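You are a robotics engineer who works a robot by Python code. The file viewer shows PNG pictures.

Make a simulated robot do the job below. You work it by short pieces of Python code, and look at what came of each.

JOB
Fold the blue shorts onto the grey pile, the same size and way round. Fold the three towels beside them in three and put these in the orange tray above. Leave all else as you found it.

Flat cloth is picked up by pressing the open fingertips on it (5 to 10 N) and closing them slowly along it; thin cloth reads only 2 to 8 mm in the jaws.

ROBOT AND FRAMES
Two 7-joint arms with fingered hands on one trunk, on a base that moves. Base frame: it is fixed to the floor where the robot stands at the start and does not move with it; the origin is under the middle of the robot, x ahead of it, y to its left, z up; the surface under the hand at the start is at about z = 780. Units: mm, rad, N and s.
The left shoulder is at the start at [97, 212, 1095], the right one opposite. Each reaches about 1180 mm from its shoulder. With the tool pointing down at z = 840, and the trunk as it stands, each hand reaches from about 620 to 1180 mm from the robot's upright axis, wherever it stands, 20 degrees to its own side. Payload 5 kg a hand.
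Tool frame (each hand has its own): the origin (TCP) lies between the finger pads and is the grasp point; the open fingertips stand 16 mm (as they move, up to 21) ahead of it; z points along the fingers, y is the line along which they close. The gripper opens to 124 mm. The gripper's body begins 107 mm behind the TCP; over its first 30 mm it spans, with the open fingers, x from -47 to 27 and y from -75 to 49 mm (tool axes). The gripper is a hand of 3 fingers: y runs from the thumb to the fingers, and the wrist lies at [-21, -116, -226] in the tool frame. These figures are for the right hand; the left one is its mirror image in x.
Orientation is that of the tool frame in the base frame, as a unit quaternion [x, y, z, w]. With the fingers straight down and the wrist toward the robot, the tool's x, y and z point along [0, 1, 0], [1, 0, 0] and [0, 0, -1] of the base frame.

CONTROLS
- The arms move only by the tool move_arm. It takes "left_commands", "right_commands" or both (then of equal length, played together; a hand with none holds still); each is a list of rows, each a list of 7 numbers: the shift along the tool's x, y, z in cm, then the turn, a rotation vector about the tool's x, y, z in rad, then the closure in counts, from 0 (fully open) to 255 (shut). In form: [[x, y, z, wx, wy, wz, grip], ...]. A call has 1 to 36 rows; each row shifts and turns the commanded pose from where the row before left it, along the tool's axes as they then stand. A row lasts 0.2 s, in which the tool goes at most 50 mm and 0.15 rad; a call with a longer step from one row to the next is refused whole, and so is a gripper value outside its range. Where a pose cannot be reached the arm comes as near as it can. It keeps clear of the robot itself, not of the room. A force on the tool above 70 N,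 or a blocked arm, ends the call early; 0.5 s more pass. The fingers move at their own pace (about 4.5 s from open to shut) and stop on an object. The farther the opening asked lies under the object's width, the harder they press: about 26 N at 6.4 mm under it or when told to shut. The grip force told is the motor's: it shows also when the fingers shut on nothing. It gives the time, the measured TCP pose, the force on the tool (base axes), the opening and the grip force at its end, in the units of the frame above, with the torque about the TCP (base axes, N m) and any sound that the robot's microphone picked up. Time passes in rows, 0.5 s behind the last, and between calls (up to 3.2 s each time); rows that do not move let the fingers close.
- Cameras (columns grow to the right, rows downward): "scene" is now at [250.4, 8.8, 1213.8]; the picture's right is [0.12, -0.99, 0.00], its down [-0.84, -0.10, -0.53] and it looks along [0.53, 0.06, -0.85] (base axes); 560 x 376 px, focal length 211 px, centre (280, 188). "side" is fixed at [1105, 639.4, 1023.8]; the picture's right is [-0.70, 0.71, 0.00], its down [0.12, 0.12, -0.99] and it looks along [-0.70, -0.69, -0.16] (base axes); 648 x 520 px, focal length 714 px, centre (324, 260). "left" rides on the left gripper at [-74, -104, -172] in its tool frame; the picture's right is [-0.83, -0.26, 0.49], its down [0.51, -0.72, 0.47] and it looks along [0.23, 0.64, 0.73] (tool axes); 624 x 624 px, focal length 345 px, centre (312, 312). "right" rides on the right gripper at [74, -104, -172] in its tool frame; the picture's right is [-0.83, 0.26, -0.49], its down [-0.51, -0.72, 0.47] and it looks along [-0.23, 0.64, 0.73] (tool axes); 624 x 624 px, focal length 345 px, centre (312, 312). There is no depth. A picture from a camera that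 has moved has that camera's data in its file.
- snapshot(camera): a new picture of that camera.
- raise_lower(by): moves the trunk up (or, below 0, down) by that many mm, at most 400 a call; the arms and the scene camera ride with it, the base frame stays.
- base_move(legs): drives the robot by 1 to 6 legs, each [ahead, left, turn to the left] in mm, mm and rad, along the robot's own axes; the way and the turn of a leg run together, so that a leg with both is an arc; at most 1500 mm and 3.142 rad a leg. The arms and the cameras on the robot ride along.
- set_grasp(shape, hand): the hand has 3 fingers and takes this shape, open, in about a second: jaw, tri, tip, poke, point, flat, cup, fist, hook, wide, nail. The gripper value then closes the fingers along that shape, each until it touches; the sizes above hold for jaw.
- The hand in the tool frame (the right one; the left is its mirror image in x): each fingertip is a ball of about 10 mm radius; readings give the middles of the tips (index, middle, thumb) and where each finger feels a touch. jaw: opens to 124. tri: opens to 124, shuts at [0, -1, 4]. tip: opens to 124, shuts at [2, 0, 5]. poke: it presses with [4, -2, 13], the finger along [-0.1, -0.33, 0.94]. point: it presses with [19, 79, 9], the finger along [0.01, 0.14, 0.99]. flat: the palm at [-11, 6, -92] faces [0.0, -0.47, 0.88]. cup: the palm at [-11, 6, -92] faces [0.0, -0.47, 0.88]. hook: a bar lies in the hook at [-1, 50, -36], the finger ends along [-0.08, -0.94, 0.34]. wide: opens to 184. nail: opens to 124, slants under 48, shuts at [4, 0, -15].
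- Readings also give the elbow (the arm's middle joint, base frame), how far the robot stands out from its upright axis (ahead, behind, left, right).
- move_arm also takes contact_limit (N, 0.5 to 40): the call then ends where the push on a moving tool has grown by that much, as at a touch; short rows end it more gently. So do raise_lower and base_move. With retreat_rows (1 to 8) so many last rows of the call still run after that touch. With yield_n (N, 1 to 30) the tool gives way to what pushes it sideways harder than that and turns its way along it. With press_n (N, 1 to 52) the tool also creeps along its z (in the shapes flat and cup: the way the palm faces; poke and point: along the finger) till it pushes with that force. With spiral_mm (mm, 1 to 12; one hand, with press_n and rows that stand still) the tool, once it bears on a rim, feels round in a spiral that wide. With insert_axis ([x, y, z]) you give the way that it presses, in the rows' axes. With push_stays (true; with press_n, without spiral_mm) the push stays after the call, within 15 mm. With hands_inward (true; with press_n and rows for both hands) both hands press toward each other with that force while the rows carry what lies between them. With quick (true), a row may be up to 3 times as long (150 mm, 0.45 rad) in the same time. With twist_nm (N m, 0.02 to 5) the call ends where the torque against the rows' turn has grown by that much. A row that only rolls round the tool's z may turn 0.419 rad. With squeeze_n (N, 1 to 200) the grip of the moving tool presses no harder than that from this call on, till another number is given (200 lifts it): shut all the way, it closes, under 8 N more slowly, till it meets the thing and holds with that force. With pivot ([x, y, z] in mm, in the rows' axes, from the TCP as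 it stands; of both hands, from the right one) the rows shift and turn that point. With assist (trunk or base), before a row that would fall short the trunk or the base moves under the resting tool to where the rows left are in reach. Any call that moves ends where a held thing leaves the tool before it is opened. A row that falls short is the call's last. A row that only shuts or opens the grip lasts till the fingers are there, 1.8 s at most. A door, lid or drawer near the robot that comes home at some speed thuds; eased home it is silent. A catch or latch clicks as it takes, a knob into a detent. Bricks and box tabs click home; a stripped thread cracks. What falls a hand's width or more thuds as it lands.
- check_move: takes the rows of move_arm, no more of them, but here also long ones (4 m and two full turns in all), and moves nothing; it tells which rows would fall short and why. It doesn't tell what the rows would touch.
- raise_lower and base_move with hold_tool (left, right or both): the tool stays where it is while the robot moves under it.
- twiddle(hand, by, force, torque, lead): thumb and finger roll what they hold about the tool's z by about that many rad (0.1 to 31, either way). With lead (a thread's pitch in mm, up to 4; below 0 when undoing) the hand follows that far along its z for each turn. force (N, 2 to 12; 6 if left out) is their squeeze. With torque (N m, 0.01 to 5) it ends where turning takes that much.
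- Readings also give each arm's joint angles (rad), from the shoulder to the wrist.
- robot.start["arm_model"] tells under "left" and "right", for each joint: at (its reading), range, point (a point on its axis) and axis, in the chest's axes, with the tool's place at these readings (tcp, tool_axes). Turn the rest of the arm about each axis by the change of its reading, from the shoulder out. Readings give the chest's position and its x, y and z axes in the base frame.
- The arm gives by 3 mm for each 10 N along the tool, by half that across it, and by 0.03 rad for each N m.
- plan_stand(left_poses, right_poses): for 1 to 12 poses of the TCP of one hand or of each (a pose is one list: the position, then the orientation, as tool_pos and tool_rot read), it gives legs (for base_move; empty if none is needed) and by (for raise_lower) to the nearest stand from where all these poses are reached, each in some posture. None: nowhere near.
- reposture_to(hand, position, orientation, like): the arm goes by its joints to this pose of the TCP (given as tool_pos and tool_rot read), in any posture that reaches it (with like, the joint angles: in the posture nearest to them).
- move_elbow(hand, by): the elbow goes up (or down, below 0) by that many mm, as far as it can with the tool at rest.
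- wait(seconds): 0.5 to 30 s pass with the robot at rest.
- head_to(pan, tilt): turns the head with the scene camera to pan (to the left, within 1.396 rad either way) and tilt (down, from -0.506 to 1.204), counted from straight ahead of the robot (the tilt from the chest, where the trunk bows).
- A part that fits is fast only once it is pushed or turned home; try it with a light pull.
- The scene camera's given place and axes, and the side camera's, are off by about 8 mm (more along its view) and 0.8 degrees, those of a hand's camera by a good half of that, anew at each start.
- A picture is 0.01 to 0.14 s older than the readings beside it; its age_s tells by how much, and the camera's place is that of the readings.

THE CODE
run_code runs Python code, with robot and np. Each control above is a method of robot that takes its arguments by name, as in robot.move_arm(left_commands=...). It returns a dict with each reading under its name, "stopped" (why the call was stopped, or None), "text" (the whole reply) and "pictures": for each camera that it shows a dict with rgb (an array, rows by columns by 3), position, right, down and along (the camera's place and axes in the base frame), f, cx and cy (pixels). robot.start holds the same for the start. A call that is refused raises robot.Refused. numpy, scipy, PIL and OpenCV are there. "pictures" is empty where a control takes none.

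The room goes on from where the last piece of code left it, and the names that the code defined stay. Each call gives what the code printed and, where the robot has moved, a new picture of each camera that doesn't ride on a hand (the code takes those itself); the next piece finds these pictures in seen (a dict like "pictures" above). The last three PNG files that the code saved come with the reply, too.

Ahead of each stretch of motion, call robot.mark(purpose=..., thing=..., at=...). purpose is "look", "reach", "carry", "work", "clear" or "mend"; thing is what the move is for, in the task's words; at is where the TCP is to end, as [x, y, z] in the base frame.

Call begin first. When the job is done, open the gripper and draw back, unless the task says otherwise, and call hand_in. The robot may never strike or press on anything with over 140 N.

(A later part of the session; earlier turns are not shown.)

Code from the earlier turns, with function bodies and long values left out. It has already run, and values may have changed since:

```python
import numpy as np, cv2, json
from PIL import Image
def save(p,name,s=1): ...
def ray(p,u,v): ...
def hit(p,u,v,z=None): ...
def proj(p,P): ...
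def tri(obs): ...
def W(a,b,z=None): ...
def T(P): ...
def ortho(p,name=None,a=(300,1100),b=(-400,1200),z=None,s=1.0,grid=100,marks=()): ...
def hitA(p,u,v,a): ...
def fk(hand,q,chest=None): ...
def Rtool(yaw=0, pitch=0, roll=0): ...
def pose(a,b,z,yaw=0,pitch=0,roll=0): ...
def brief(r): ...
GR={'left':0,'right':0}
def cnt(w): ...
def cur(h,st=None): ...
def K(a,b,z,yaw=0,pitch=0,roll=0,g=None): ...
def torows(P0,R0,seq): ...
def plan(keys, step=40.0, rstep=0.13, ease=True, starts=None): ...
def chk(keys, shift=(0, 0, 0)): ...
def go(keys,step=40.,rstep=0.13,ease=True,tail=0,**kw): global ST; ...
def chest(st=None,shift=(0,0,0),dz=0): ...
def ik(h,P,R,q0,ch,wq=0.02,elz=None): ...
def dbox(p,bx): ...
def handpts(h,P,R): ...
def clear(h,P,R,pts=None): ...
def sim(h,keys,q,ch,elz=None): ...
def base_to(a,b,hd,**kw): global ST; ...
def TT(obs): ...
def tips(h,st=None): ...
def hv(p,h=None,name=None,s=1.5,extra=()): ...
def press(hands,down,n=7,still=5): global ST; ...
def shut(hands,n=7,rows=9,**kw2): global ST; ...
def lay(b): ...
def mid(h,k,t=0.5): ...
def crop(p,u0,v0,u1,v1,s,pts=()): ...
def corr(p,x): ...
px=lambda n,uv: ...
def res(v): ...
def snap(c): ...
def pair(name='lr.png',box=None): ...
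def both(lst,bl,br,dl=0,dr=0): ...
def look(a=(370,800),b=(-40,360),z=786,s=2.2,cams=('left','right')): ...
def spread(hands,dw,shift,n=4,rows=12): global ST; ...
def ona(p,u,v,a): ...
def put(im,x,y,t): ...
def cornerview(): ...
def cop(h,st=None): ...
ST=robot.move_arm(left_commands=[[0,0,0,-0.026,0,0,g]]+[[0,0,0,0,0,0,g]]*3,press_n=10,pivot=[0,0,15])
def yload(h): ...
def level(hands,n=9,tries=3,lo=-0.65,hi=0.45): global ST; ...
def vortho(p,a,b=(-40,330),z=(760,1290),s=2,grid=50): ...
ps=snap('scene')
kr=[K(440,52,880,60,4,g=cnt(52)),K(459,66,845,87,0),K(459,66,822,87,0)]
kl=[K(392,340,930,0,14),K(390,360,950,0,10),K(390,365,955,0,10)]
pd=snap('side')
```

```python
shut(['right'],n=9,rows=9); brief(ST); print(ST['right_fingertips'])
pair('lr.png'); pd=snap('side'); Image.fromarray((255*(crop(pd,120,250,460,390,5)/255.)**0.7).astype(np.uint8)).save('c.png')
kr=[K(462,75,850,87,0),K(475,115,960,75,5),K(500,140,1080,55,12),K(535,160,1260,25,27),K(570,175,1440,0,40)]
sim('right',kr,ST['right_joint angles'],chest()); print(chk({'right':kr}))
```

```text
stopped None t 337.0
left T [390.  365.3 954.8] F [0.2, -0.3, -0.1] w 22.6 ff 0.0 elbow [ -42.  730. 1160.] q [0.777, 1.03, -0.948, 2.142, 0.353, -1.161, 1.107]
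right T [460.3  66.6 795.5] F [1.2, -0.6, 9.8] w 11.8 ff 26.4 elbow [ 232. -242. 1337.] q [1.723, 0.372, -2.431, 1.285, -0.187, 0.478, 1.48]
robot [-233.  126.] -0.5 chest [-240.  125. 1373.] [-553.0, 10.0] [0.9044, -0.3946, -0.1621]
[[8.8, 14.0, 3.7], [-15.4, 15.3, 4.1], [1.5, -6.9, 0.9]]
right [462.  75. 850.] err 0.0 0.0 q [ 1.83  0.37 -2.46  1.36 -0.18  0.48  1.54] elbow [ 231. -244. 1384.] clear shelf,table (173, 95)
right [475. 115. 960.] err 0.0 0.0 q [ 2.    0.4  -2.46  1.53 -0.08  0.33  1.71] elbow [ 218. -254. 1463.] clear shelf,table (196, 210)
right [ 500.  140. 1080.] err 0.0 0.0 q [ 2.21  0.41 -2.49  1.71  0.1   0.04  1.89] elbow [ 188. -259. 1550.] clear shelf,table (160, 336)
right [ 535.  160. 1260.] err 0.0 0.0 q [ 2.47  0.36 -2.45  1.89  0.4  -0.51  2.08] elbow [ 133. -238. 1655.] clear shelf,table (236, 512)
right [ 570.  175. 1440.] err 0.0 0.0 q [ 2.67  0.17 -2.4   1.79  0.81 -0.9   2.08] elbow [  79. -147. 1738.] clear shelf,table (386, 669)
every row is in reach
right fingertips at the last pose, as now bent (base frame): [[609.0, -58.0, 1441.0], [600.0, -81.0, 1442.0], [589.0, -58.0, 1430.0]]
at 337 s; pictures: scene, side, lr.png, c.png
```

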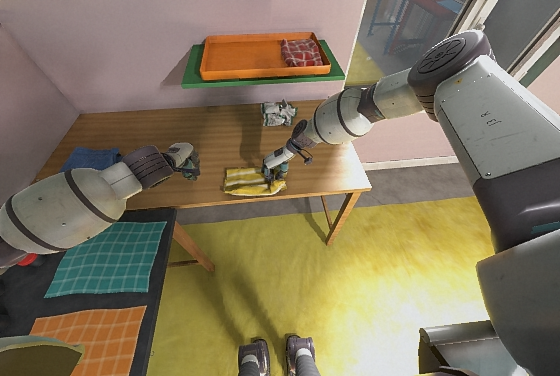

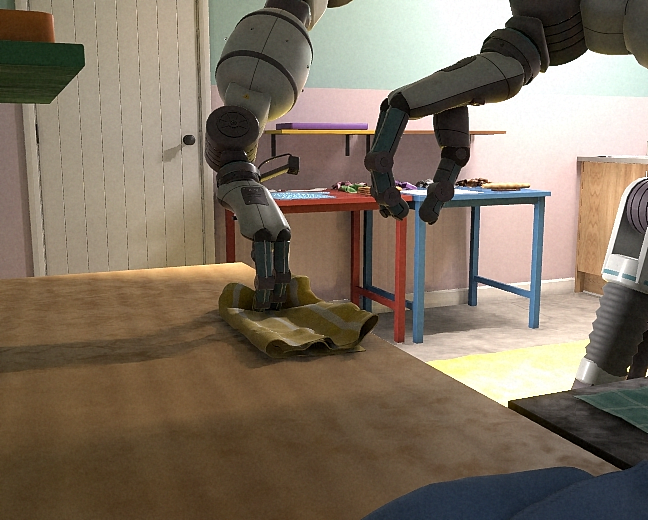

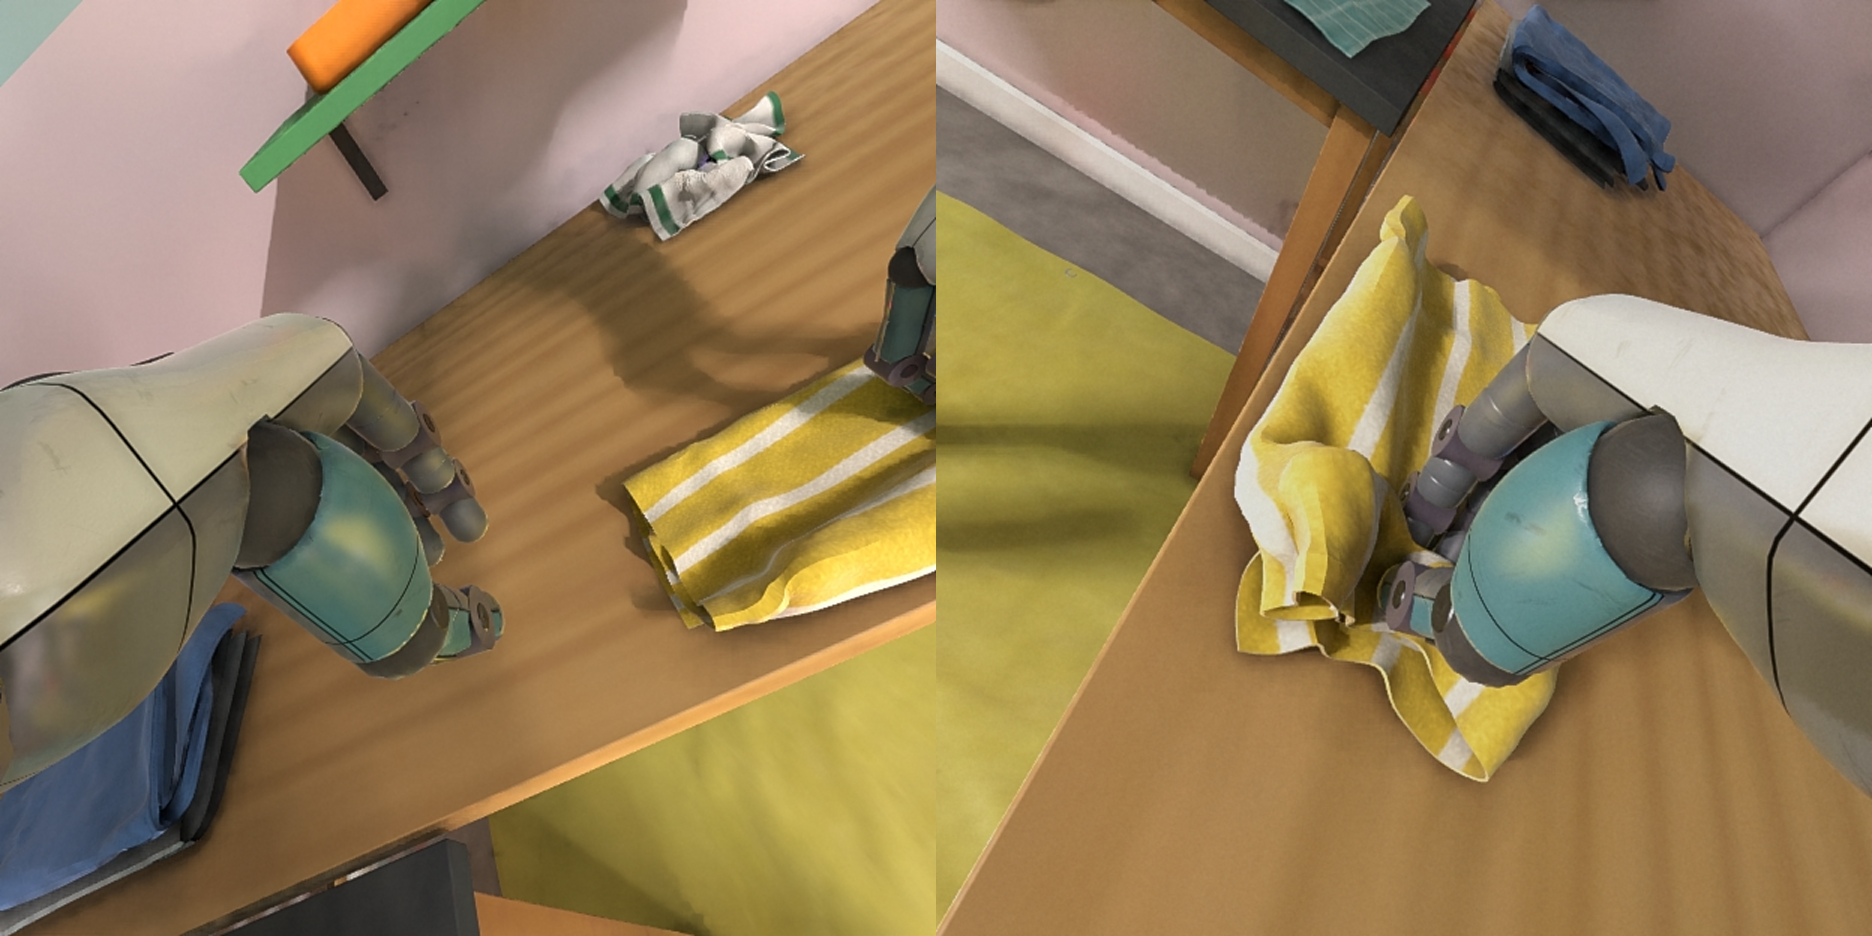

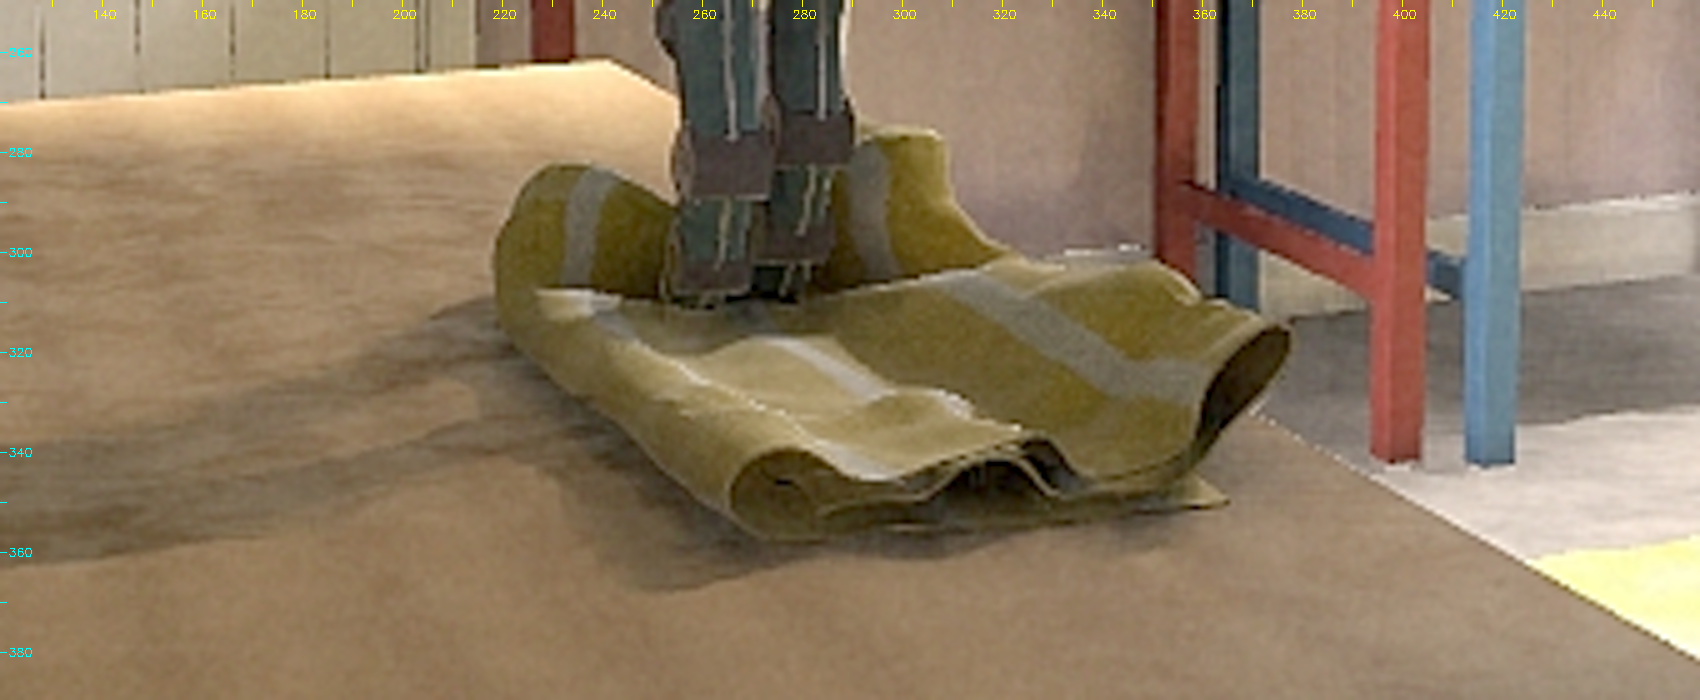

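```python
robot.mark(purpose='carry',thing='yellow towel to the orange tray',at=list(map(float,W(815,75,1122))))
go({'right':kr[:2]},step=22); brief(ST); print(ST['right_fingertips'])
pair('lr.png'); pd=snap('side'); Image.fromarray((255*(crop(pd,140,130,440,390,4)/255.)**0.7).astype(np.uint8)).save('c.png')
```

```text
off right 5.1 0.01
stopped None t 339.6
left T [390.5 365.  954.2] F [-0.1, 0.1, -0.3] w 22.6 ff 0.0 elbow [ -42.  730. 1159.] q [0.778, 1.03, -0.948, 2.143, 0.353, -1.162, 1.107]
right T [474.  114.3 955.1] F [0.5, -0.9, -0.4] w 10.0 ff 25.7 elbow [ 217. -270. 1444.] q [1.965, 0.436, -2.388, 1.536, -0.318, 0.332, 1.894]
robot [-233.  126.] -0.5 chest [-239.  125. 1372.] [-553.0, 11.0] [0.9039, -0.3943, -0.1657]
[[7.0, 14.1, 3.8], [-16.0, 13.7, 3.3], [1.0, -7.2, 1.2]]
at 340 s; pictures: scene, side, lr.png, c.png
```

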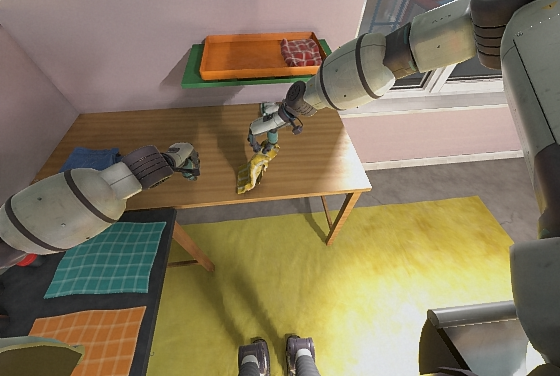

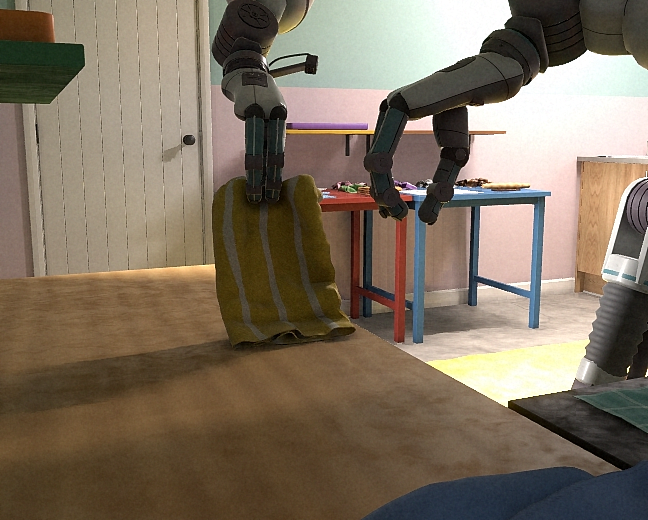

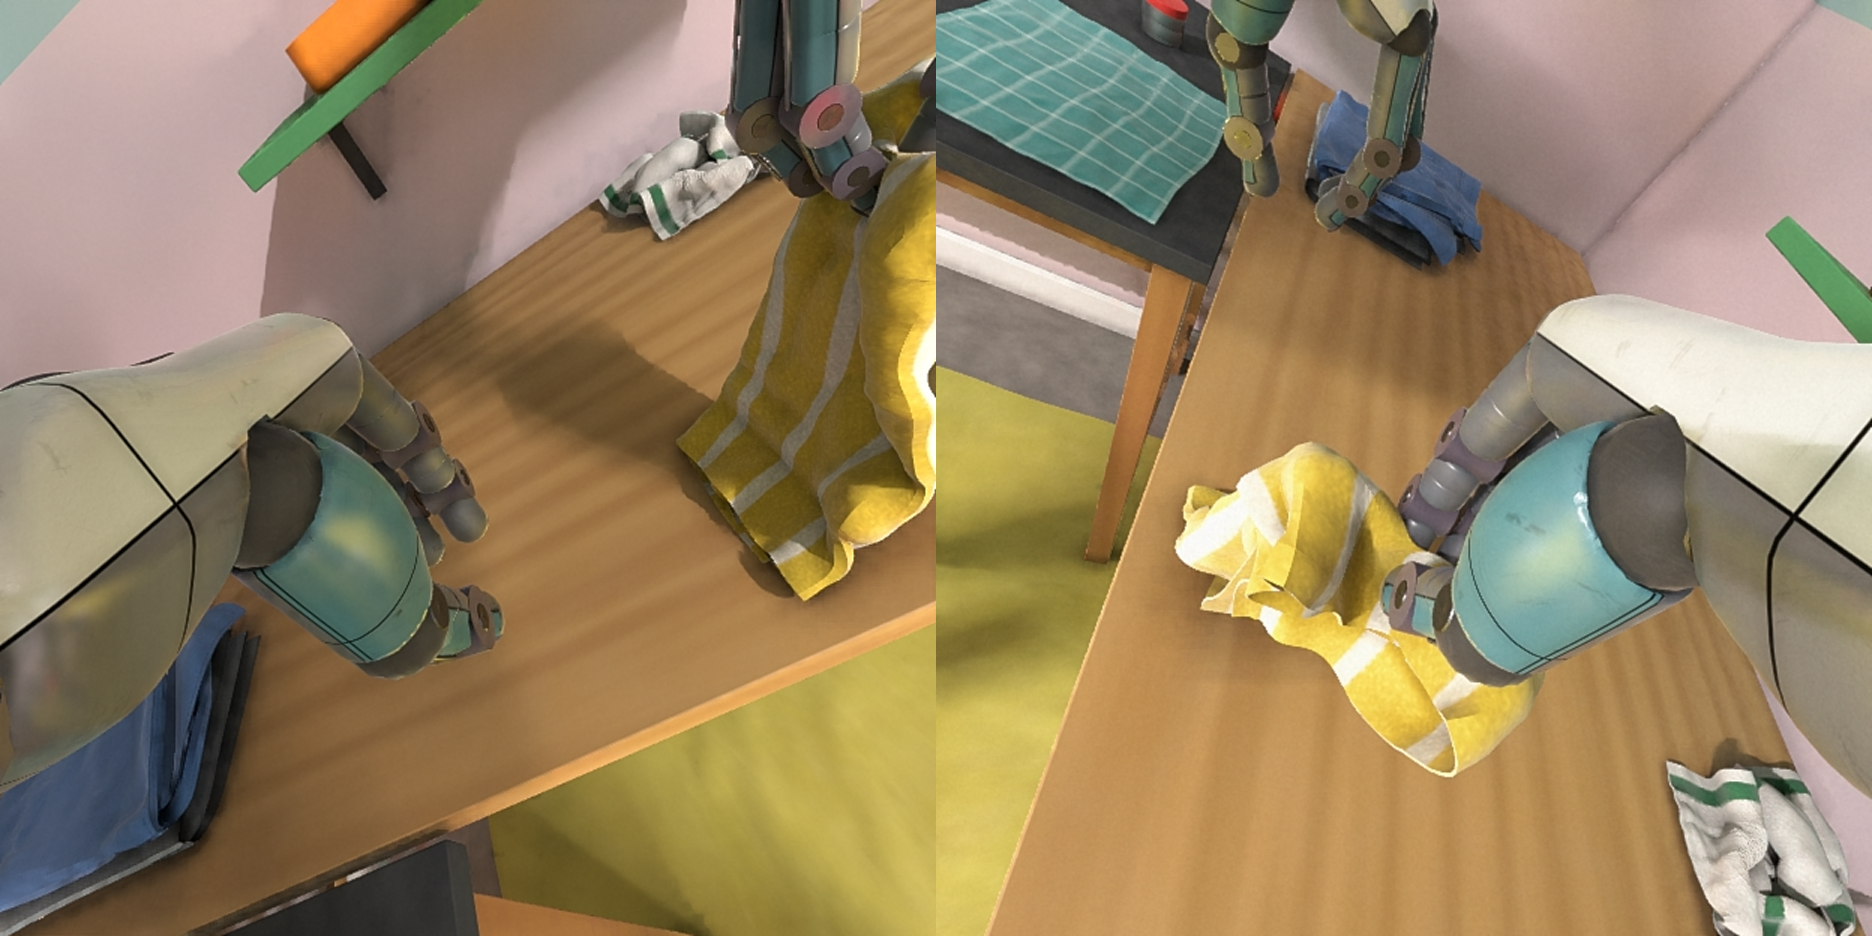

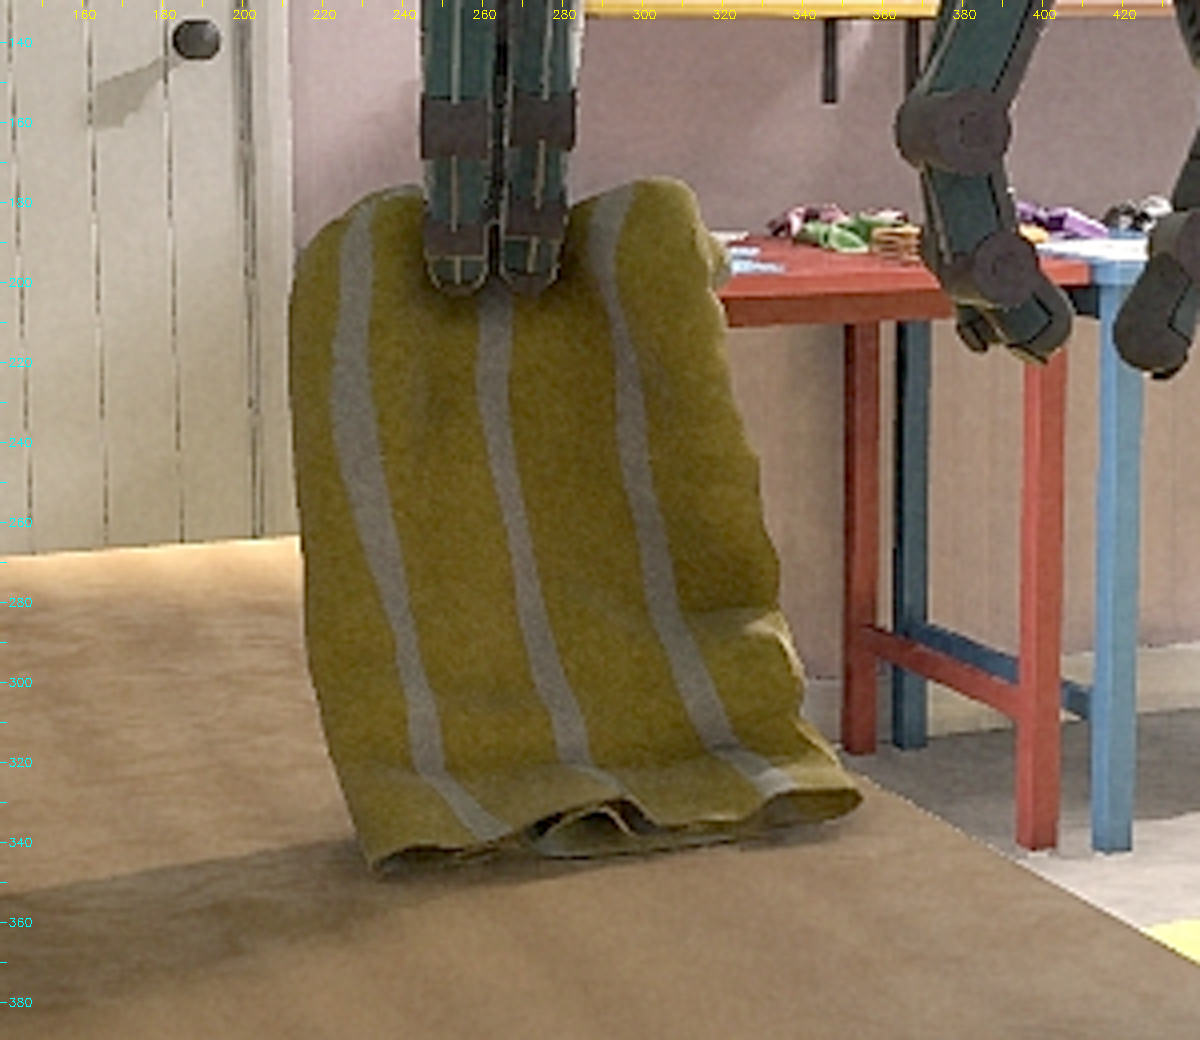

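```python
kr=[K(495,125,1080,55,12),K(530,115,1260,25,27),K(570,103,1440,0,40)]
print(chk({'right':kr}))
go({'right':kr},step=34); brief(ST)
ps=snap('scene'); save(ps,'s.png',2); pd=snap('side'); Image.fromarray((255*(crop(pd,80,0,280,110,6)/255.)**0.7).astype(np.uint8)).save('c.png')
```

```text
every row is in reach
right fingertips at the last pose, as now bent (base frame): [[580.0, -131.0, 1446.0], [571.0, -152.0, 1446.0], [561.0, -129.0, 1435.0]]
stopped None t 343.7
left T [390.6 365.2 954.2] F [-0.4, -0.8, 0.1] w 22.6 ff 0.0 elbow [ -42.  731. 1160.] q [0.777, 1.03, -0.948, 2.142, 0.353, -1.161, 1.107]
right T [ 571.7  100.6 1440. ] F [-1.4, -1.2, -0.9] w 10.0 ff 25.7 elbow [ 110. -280. 1658.] q [2.494, 0.473, -2.162, 1.864, 0.693, -1.042, 1.817]
robot [-233.  126.] -0.5 chest [-239.  125. 1373.] [-553.0, 11.0] [0.9043, -0.3945, -0.1631]
at 344 s; pictures: scene, side, s.png, c.png
```

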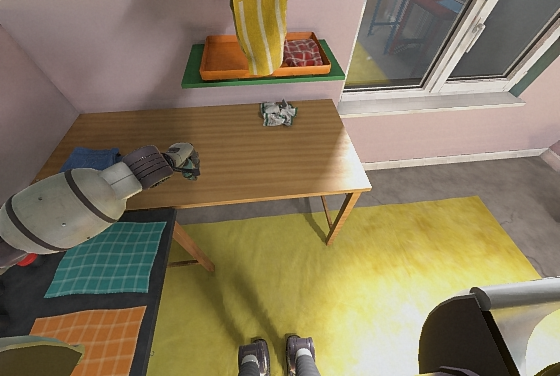

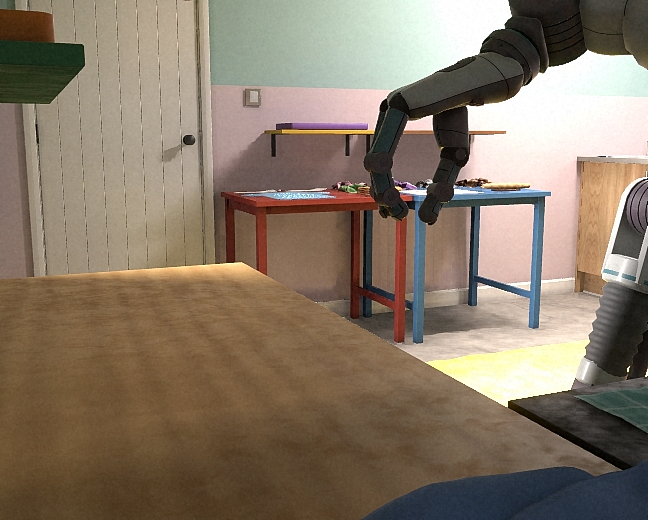

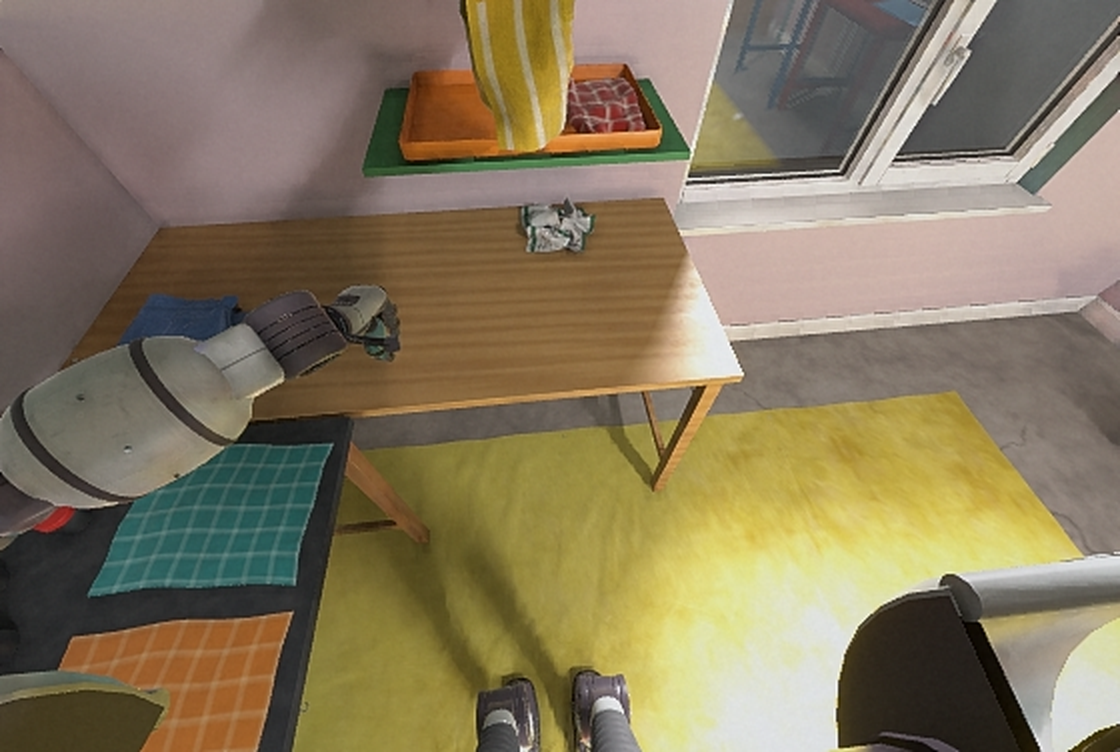

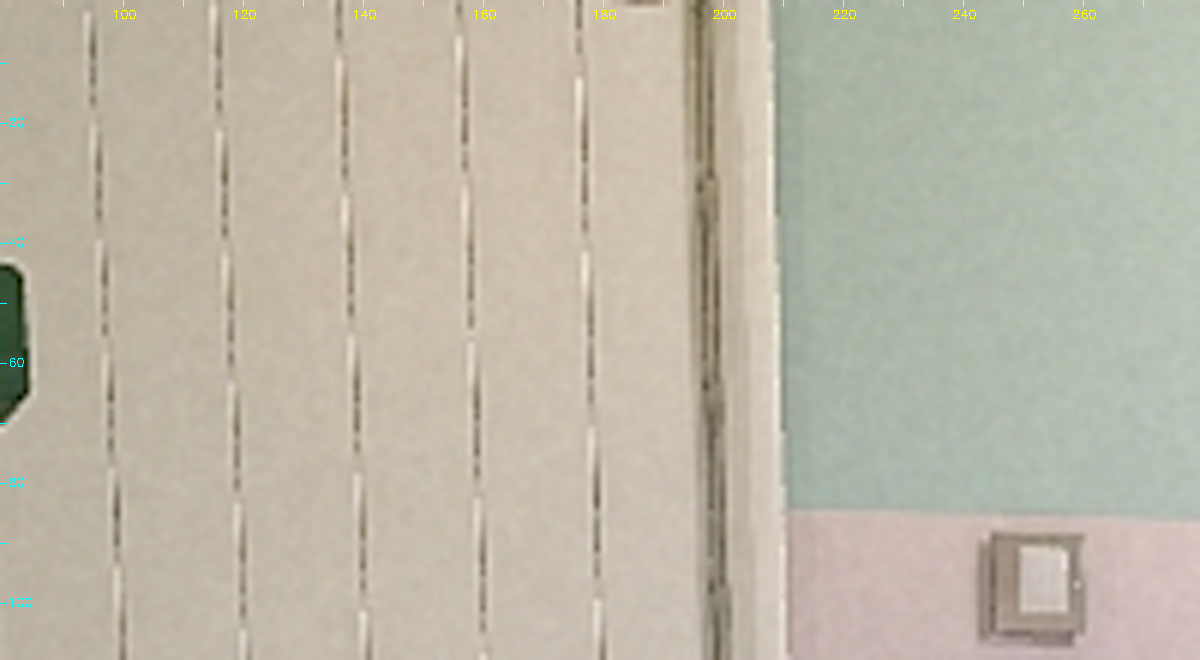

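```python
print(TT([(ps,250,75),(pd,187,0)]))
base_to(-58,100,0); brief(ST)
ps=snap('scene'); PSg=ps; Image.fromarray(crop(ps,170,0,370,160,6)).save('s.png'); pair('lr.png'); PLg=snap('left')
aT=T(cur('right')[0])[0]
Image.fromarray(vortho(ps,aT+10,b=(-60,220),z=(1120,1480),s=2.5)).save('c.png')
```

```text
(array([ 576.,  138., 1187.]), [[np.float64(0.0), np.float64(0.4)], [np.float64(-0.5), np.float64(-1.0)]])
stopped None t 346.7
left T [560.2 346.2 954.2] F [0.2, -0.2, -0.3] w 22.6 ff 0.2 elbow [ 123.  706. 1160.] q [0.777, 1.03, -0.948, 2.142, 0.353, -1.161, 1.105]
right T [ 743.6   84.  1439.5] F [-1.0, -2.0, -0.9] w 10.0 ff 25.5 elbow [ 286. -302. 1658.] q [2.496, 0.473, -2.162, 1.864, 0.693, -1.042, 1.819]
robot [-57. 100.] -0.1 chest [ -67.  100. 1373.] [-553.0, 11.0] [0.9082, -0.3852, -0.1638]
at 348 s; pictures: scene, side, s.png, lr.png, c.png
```

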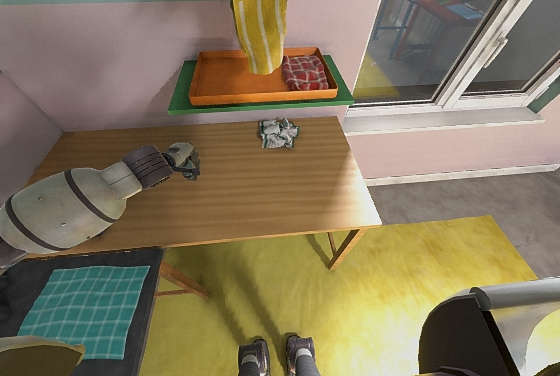

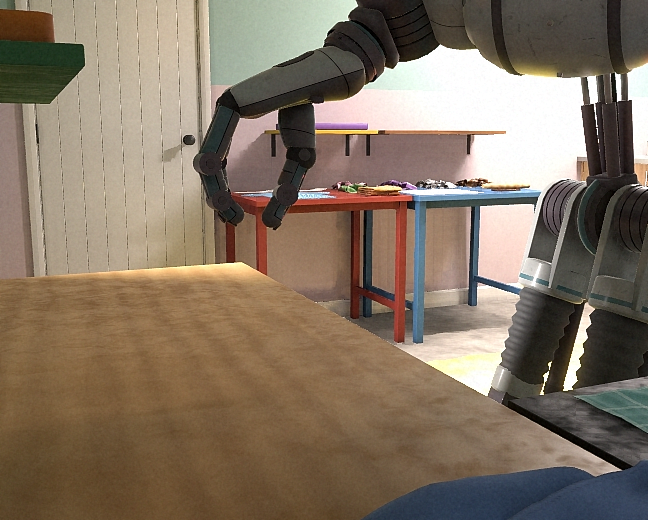

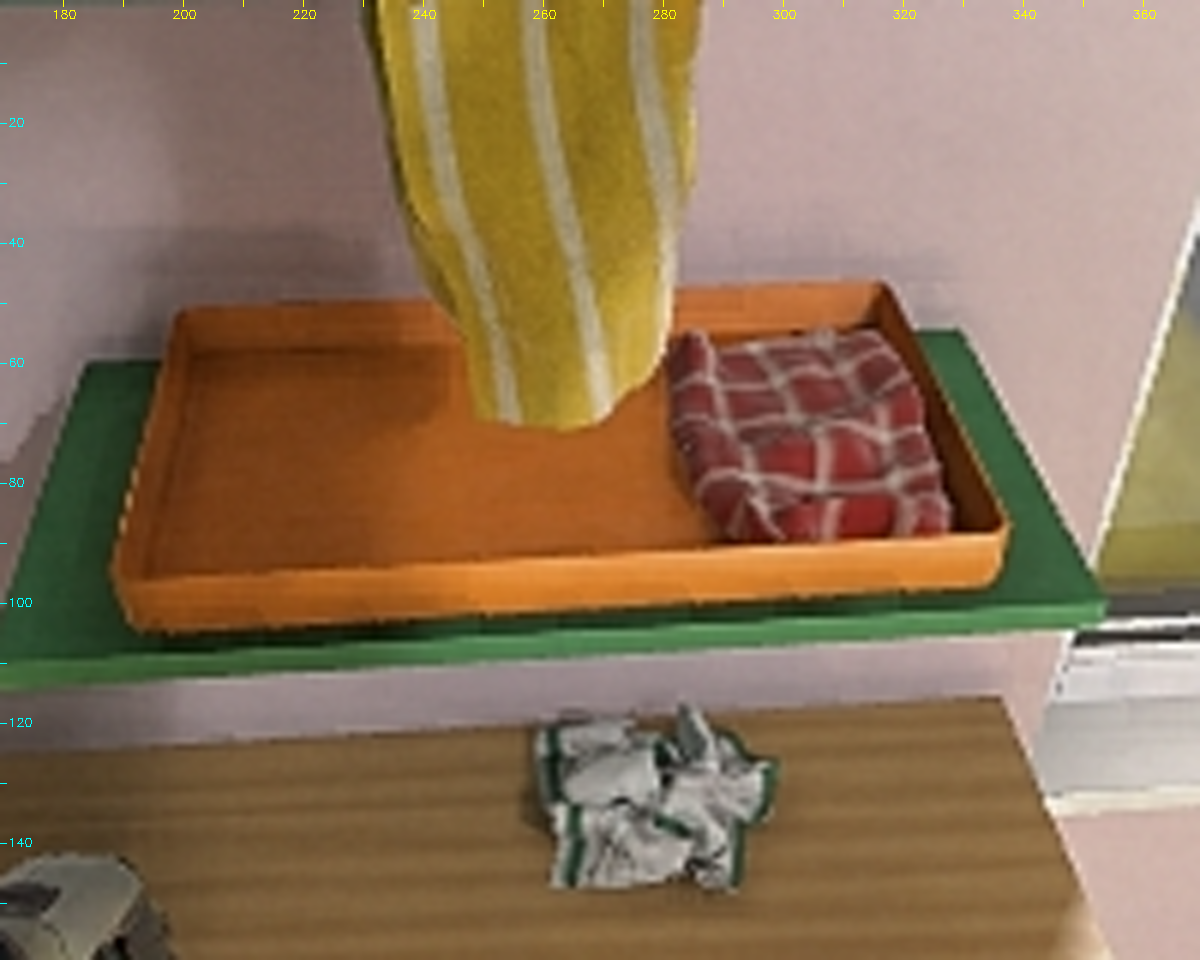

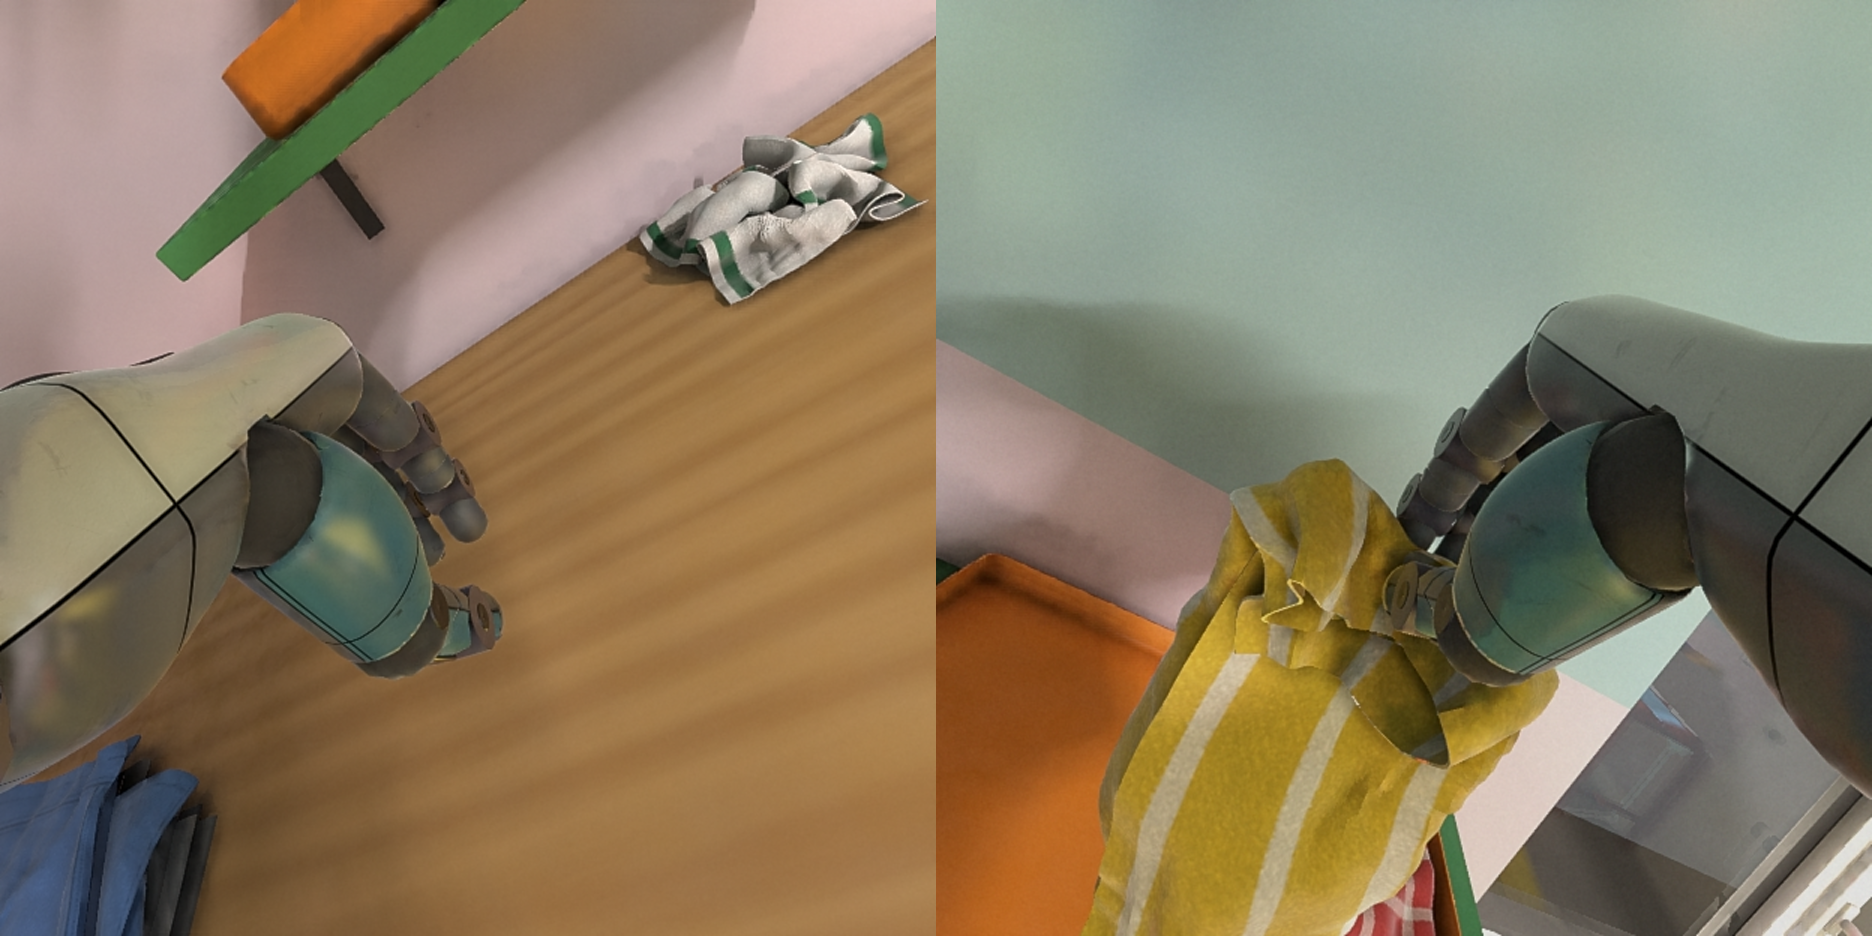

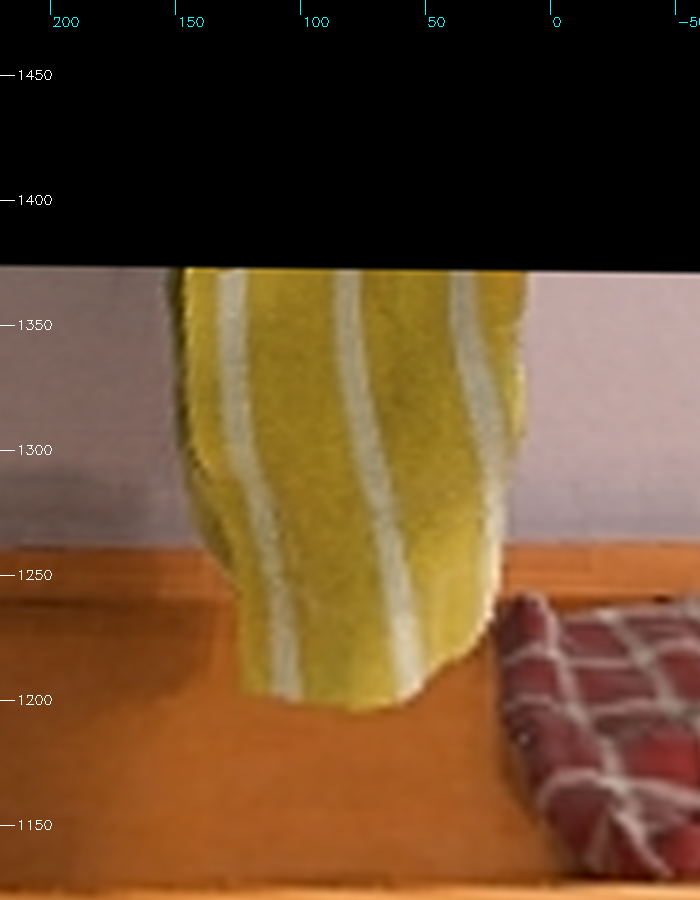

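```python
kp=[K(890,85,1420,0,40),K(1008,86,1385,0,40)]
kq=[K(1003,86,1362,0,40),K(962,86,1326,0,38),K(912,86,1272,0,34),K(866,85,1212,0,27),K(838,85,1165,0,16),K(822,85,1142,0,8)]
sim('right',kp+kq,ST['right_joint angles'],chest()); print(chk({'right':kp+kq}))
go({'right':kp},step=38); go({'right':kq},step=22)
brief(ST)
def trayview(b=(-200,350),z=1115):
    ps=snap('scene'); pr=snap('right'); hv(pr,None,'r.png',1.5)
    a=ortho(ps,None,a=(700,1120),b=b,z=z,s=1.7,grid=50); c=ortho(pr,None,a=(700,1120),b=b,z=z,s=1.7,grid=50)
    Image.fromarray(np.hstack([a,c])).save('o.png')
trayview()
```

```text
right [ 890.   85. 1420.] err 0.0 0.0 q [ 2.33  0.34 -2.18  1.44  0.7  -0.82  1.71] elbow [ 348. -241. 1610.] clear shelf,table (293, 649)
right [1008.   86. 1385.] err 0.0 0.0 q [ 2.14  0.17 -2.19  0.97  0.79 -0.6   1.55] elbow [ 399. -164. 1540.] clear shelf,table (258, 614)
right [1003.   86. 1362.] err 0.0 0.0 q [ 2.13  0.19 -2.19  1.01  0.72 -0.62  1.62] elbow [ 401. -171. 1532.] clear shelf,table (235, 591)
right [ 962.   86. 1326.] err 0.0 0.0 q [ 2.14  0.25 -2.19  1.2   0.65 -0.71  1.71] elbow [ 394. -202. 1538.] clear shelf,table (203, 559)
right [ 912.   86. 1272.] err 0.0 0.0 q [ 2.15  0.31 -2.2   1.37  0.63 -0.79  1.77] elbow [ 388. -227. 1536.] clear shelf,table (156, 512)
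right [ 866.   85. 1212.] err 0.0 0.0 q [ 2.14  0.33 -2.22  1.48  0.7  -0.82  1.76] elbow [ 387. -240. 1531.] clear shelf,table (108, 464)
right [ 838.   85. 1165.] err 0.0 0.0 q [ 2.12  0.33 -2.23  1.46  0.95 -0.79  1.58] elbow [ 390. -237. 1525.] clear shelf,table (69, 425)
right [ 822.   85. 1142.] err 0.0 0.0 q [ 2.1   0.32 -2.21  1.42  1.16 -0.8   1.41] elbow [ 394. -234. 1516.] clear shelf,table (39, 395)
every row is in reach
right fingertips at the last pose, as now bent (base frame): [[805.0, -245.0, 1141.0], [797.0, -265.0, 1141.0], [783.0, -243.0, 1141.0]]
stopped None t 356.4
left T [559.4 346.4 954.6] F [-0.4, -0.4, 0.0] w 22.6 ff 0.1 elbow [ 122.  707. 1160.] q [0.777, 1.03, -0.948, 2.142, 0.353, -1.161, 1.105]
right T [ 822.6   86.2 1139.8] F [0.4, -0.3, 0.2] w 10.0 ff 26.2 elbow [ 397. -248. 1489.] q [2.037, 0.356, -2.107, 1.417, 1.105, -0.866, 1.37]
robot [-57. 100.] -0.1 chest [ -68.  100. 1373.] [-553.0, 11.0] [0.9084, -0.3852, -0.1623]
at 356 s; pictures: scene, side, r.png, o.png
```

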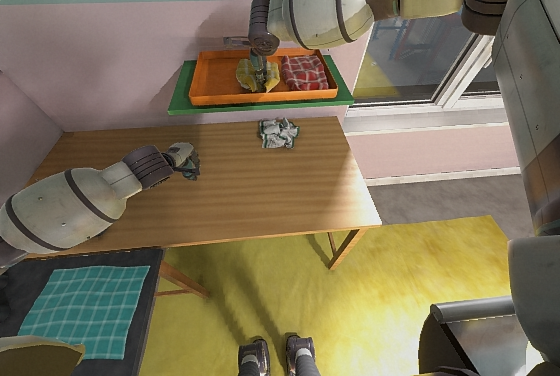

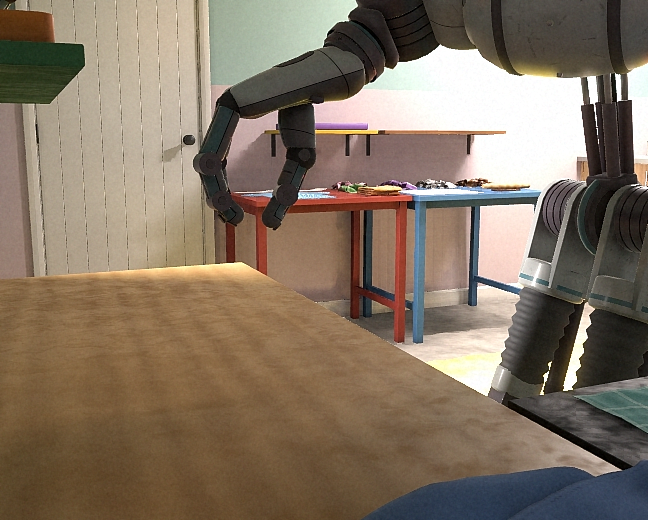

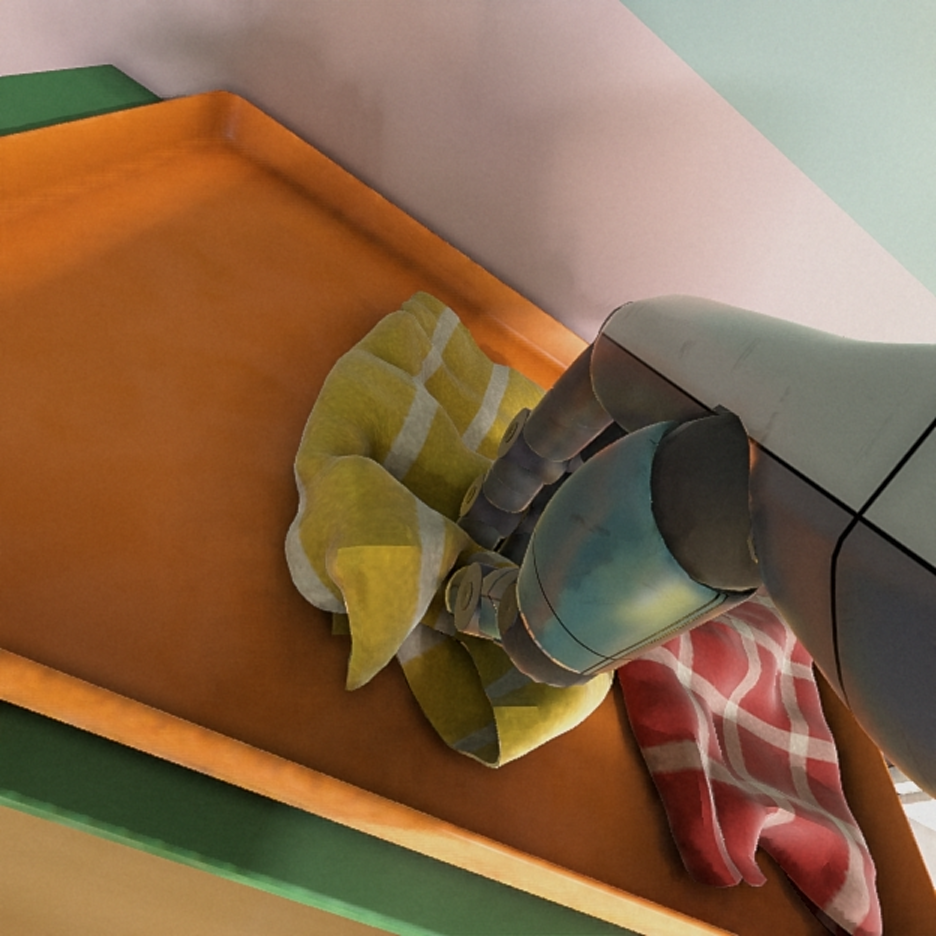

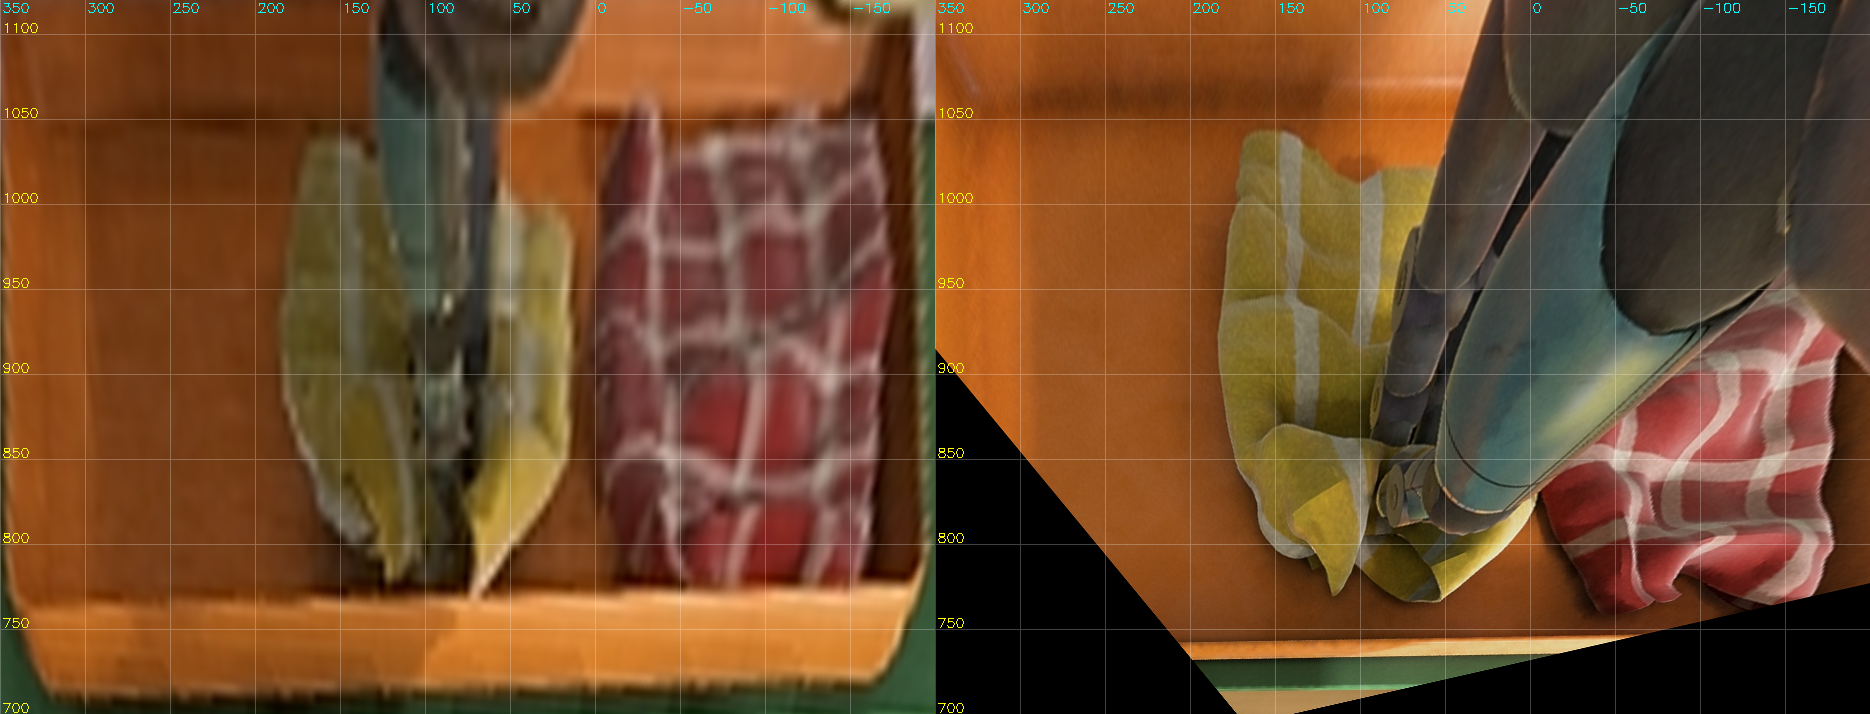

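```python
go({'right':[K(814,78,1128,0,1)]},step=10,contact_limit=8)
press(['right'],4,n=6,still=3); print(T(cur('right')[0]).round(1),cop('right'))
robot.mark(purpose='clear',thing='yellow towel in the orange tray',at=list(map(float,W(790,78,1205))))
GR['right']=cnt(10)
spread(['right'],44,0,n=6,rows=9); print(T(cur('right')[0]).round(1),cop('right'),ST['right_gripper_width'])
hv(snap('right'),None,'r0.png',1.5)
go({'right':[K(815,78,1165,0,4),K(790,75,1210,0,8)]},step=25)
trayview()
```

```text
[ 814.1   77.3 1122.2] ('F tool', array([-1.6,  0.1, -7.1]), 'M', array([ 0.016,  0.114, -0.048]), 'y of load', np.float64(-2.3), 'x', np.float64(16.0), None)
[ 813.8   77.8 1121.5] ('F tool', array([-0.3, -0.5, -3.7]), 'M', array([ 0.181,  0.042, -0.039]), 'y of load', np.float64(-48.9), 'x', np.float64(11.4), None) 49.6
STOPPED stopped in row 3 (right hand): the held thing left the tool; the commanded pose is now the measured one
off right 55.1 0.064
at 364 s; pictures: scene, side, r0.png, r.png, o.png
```

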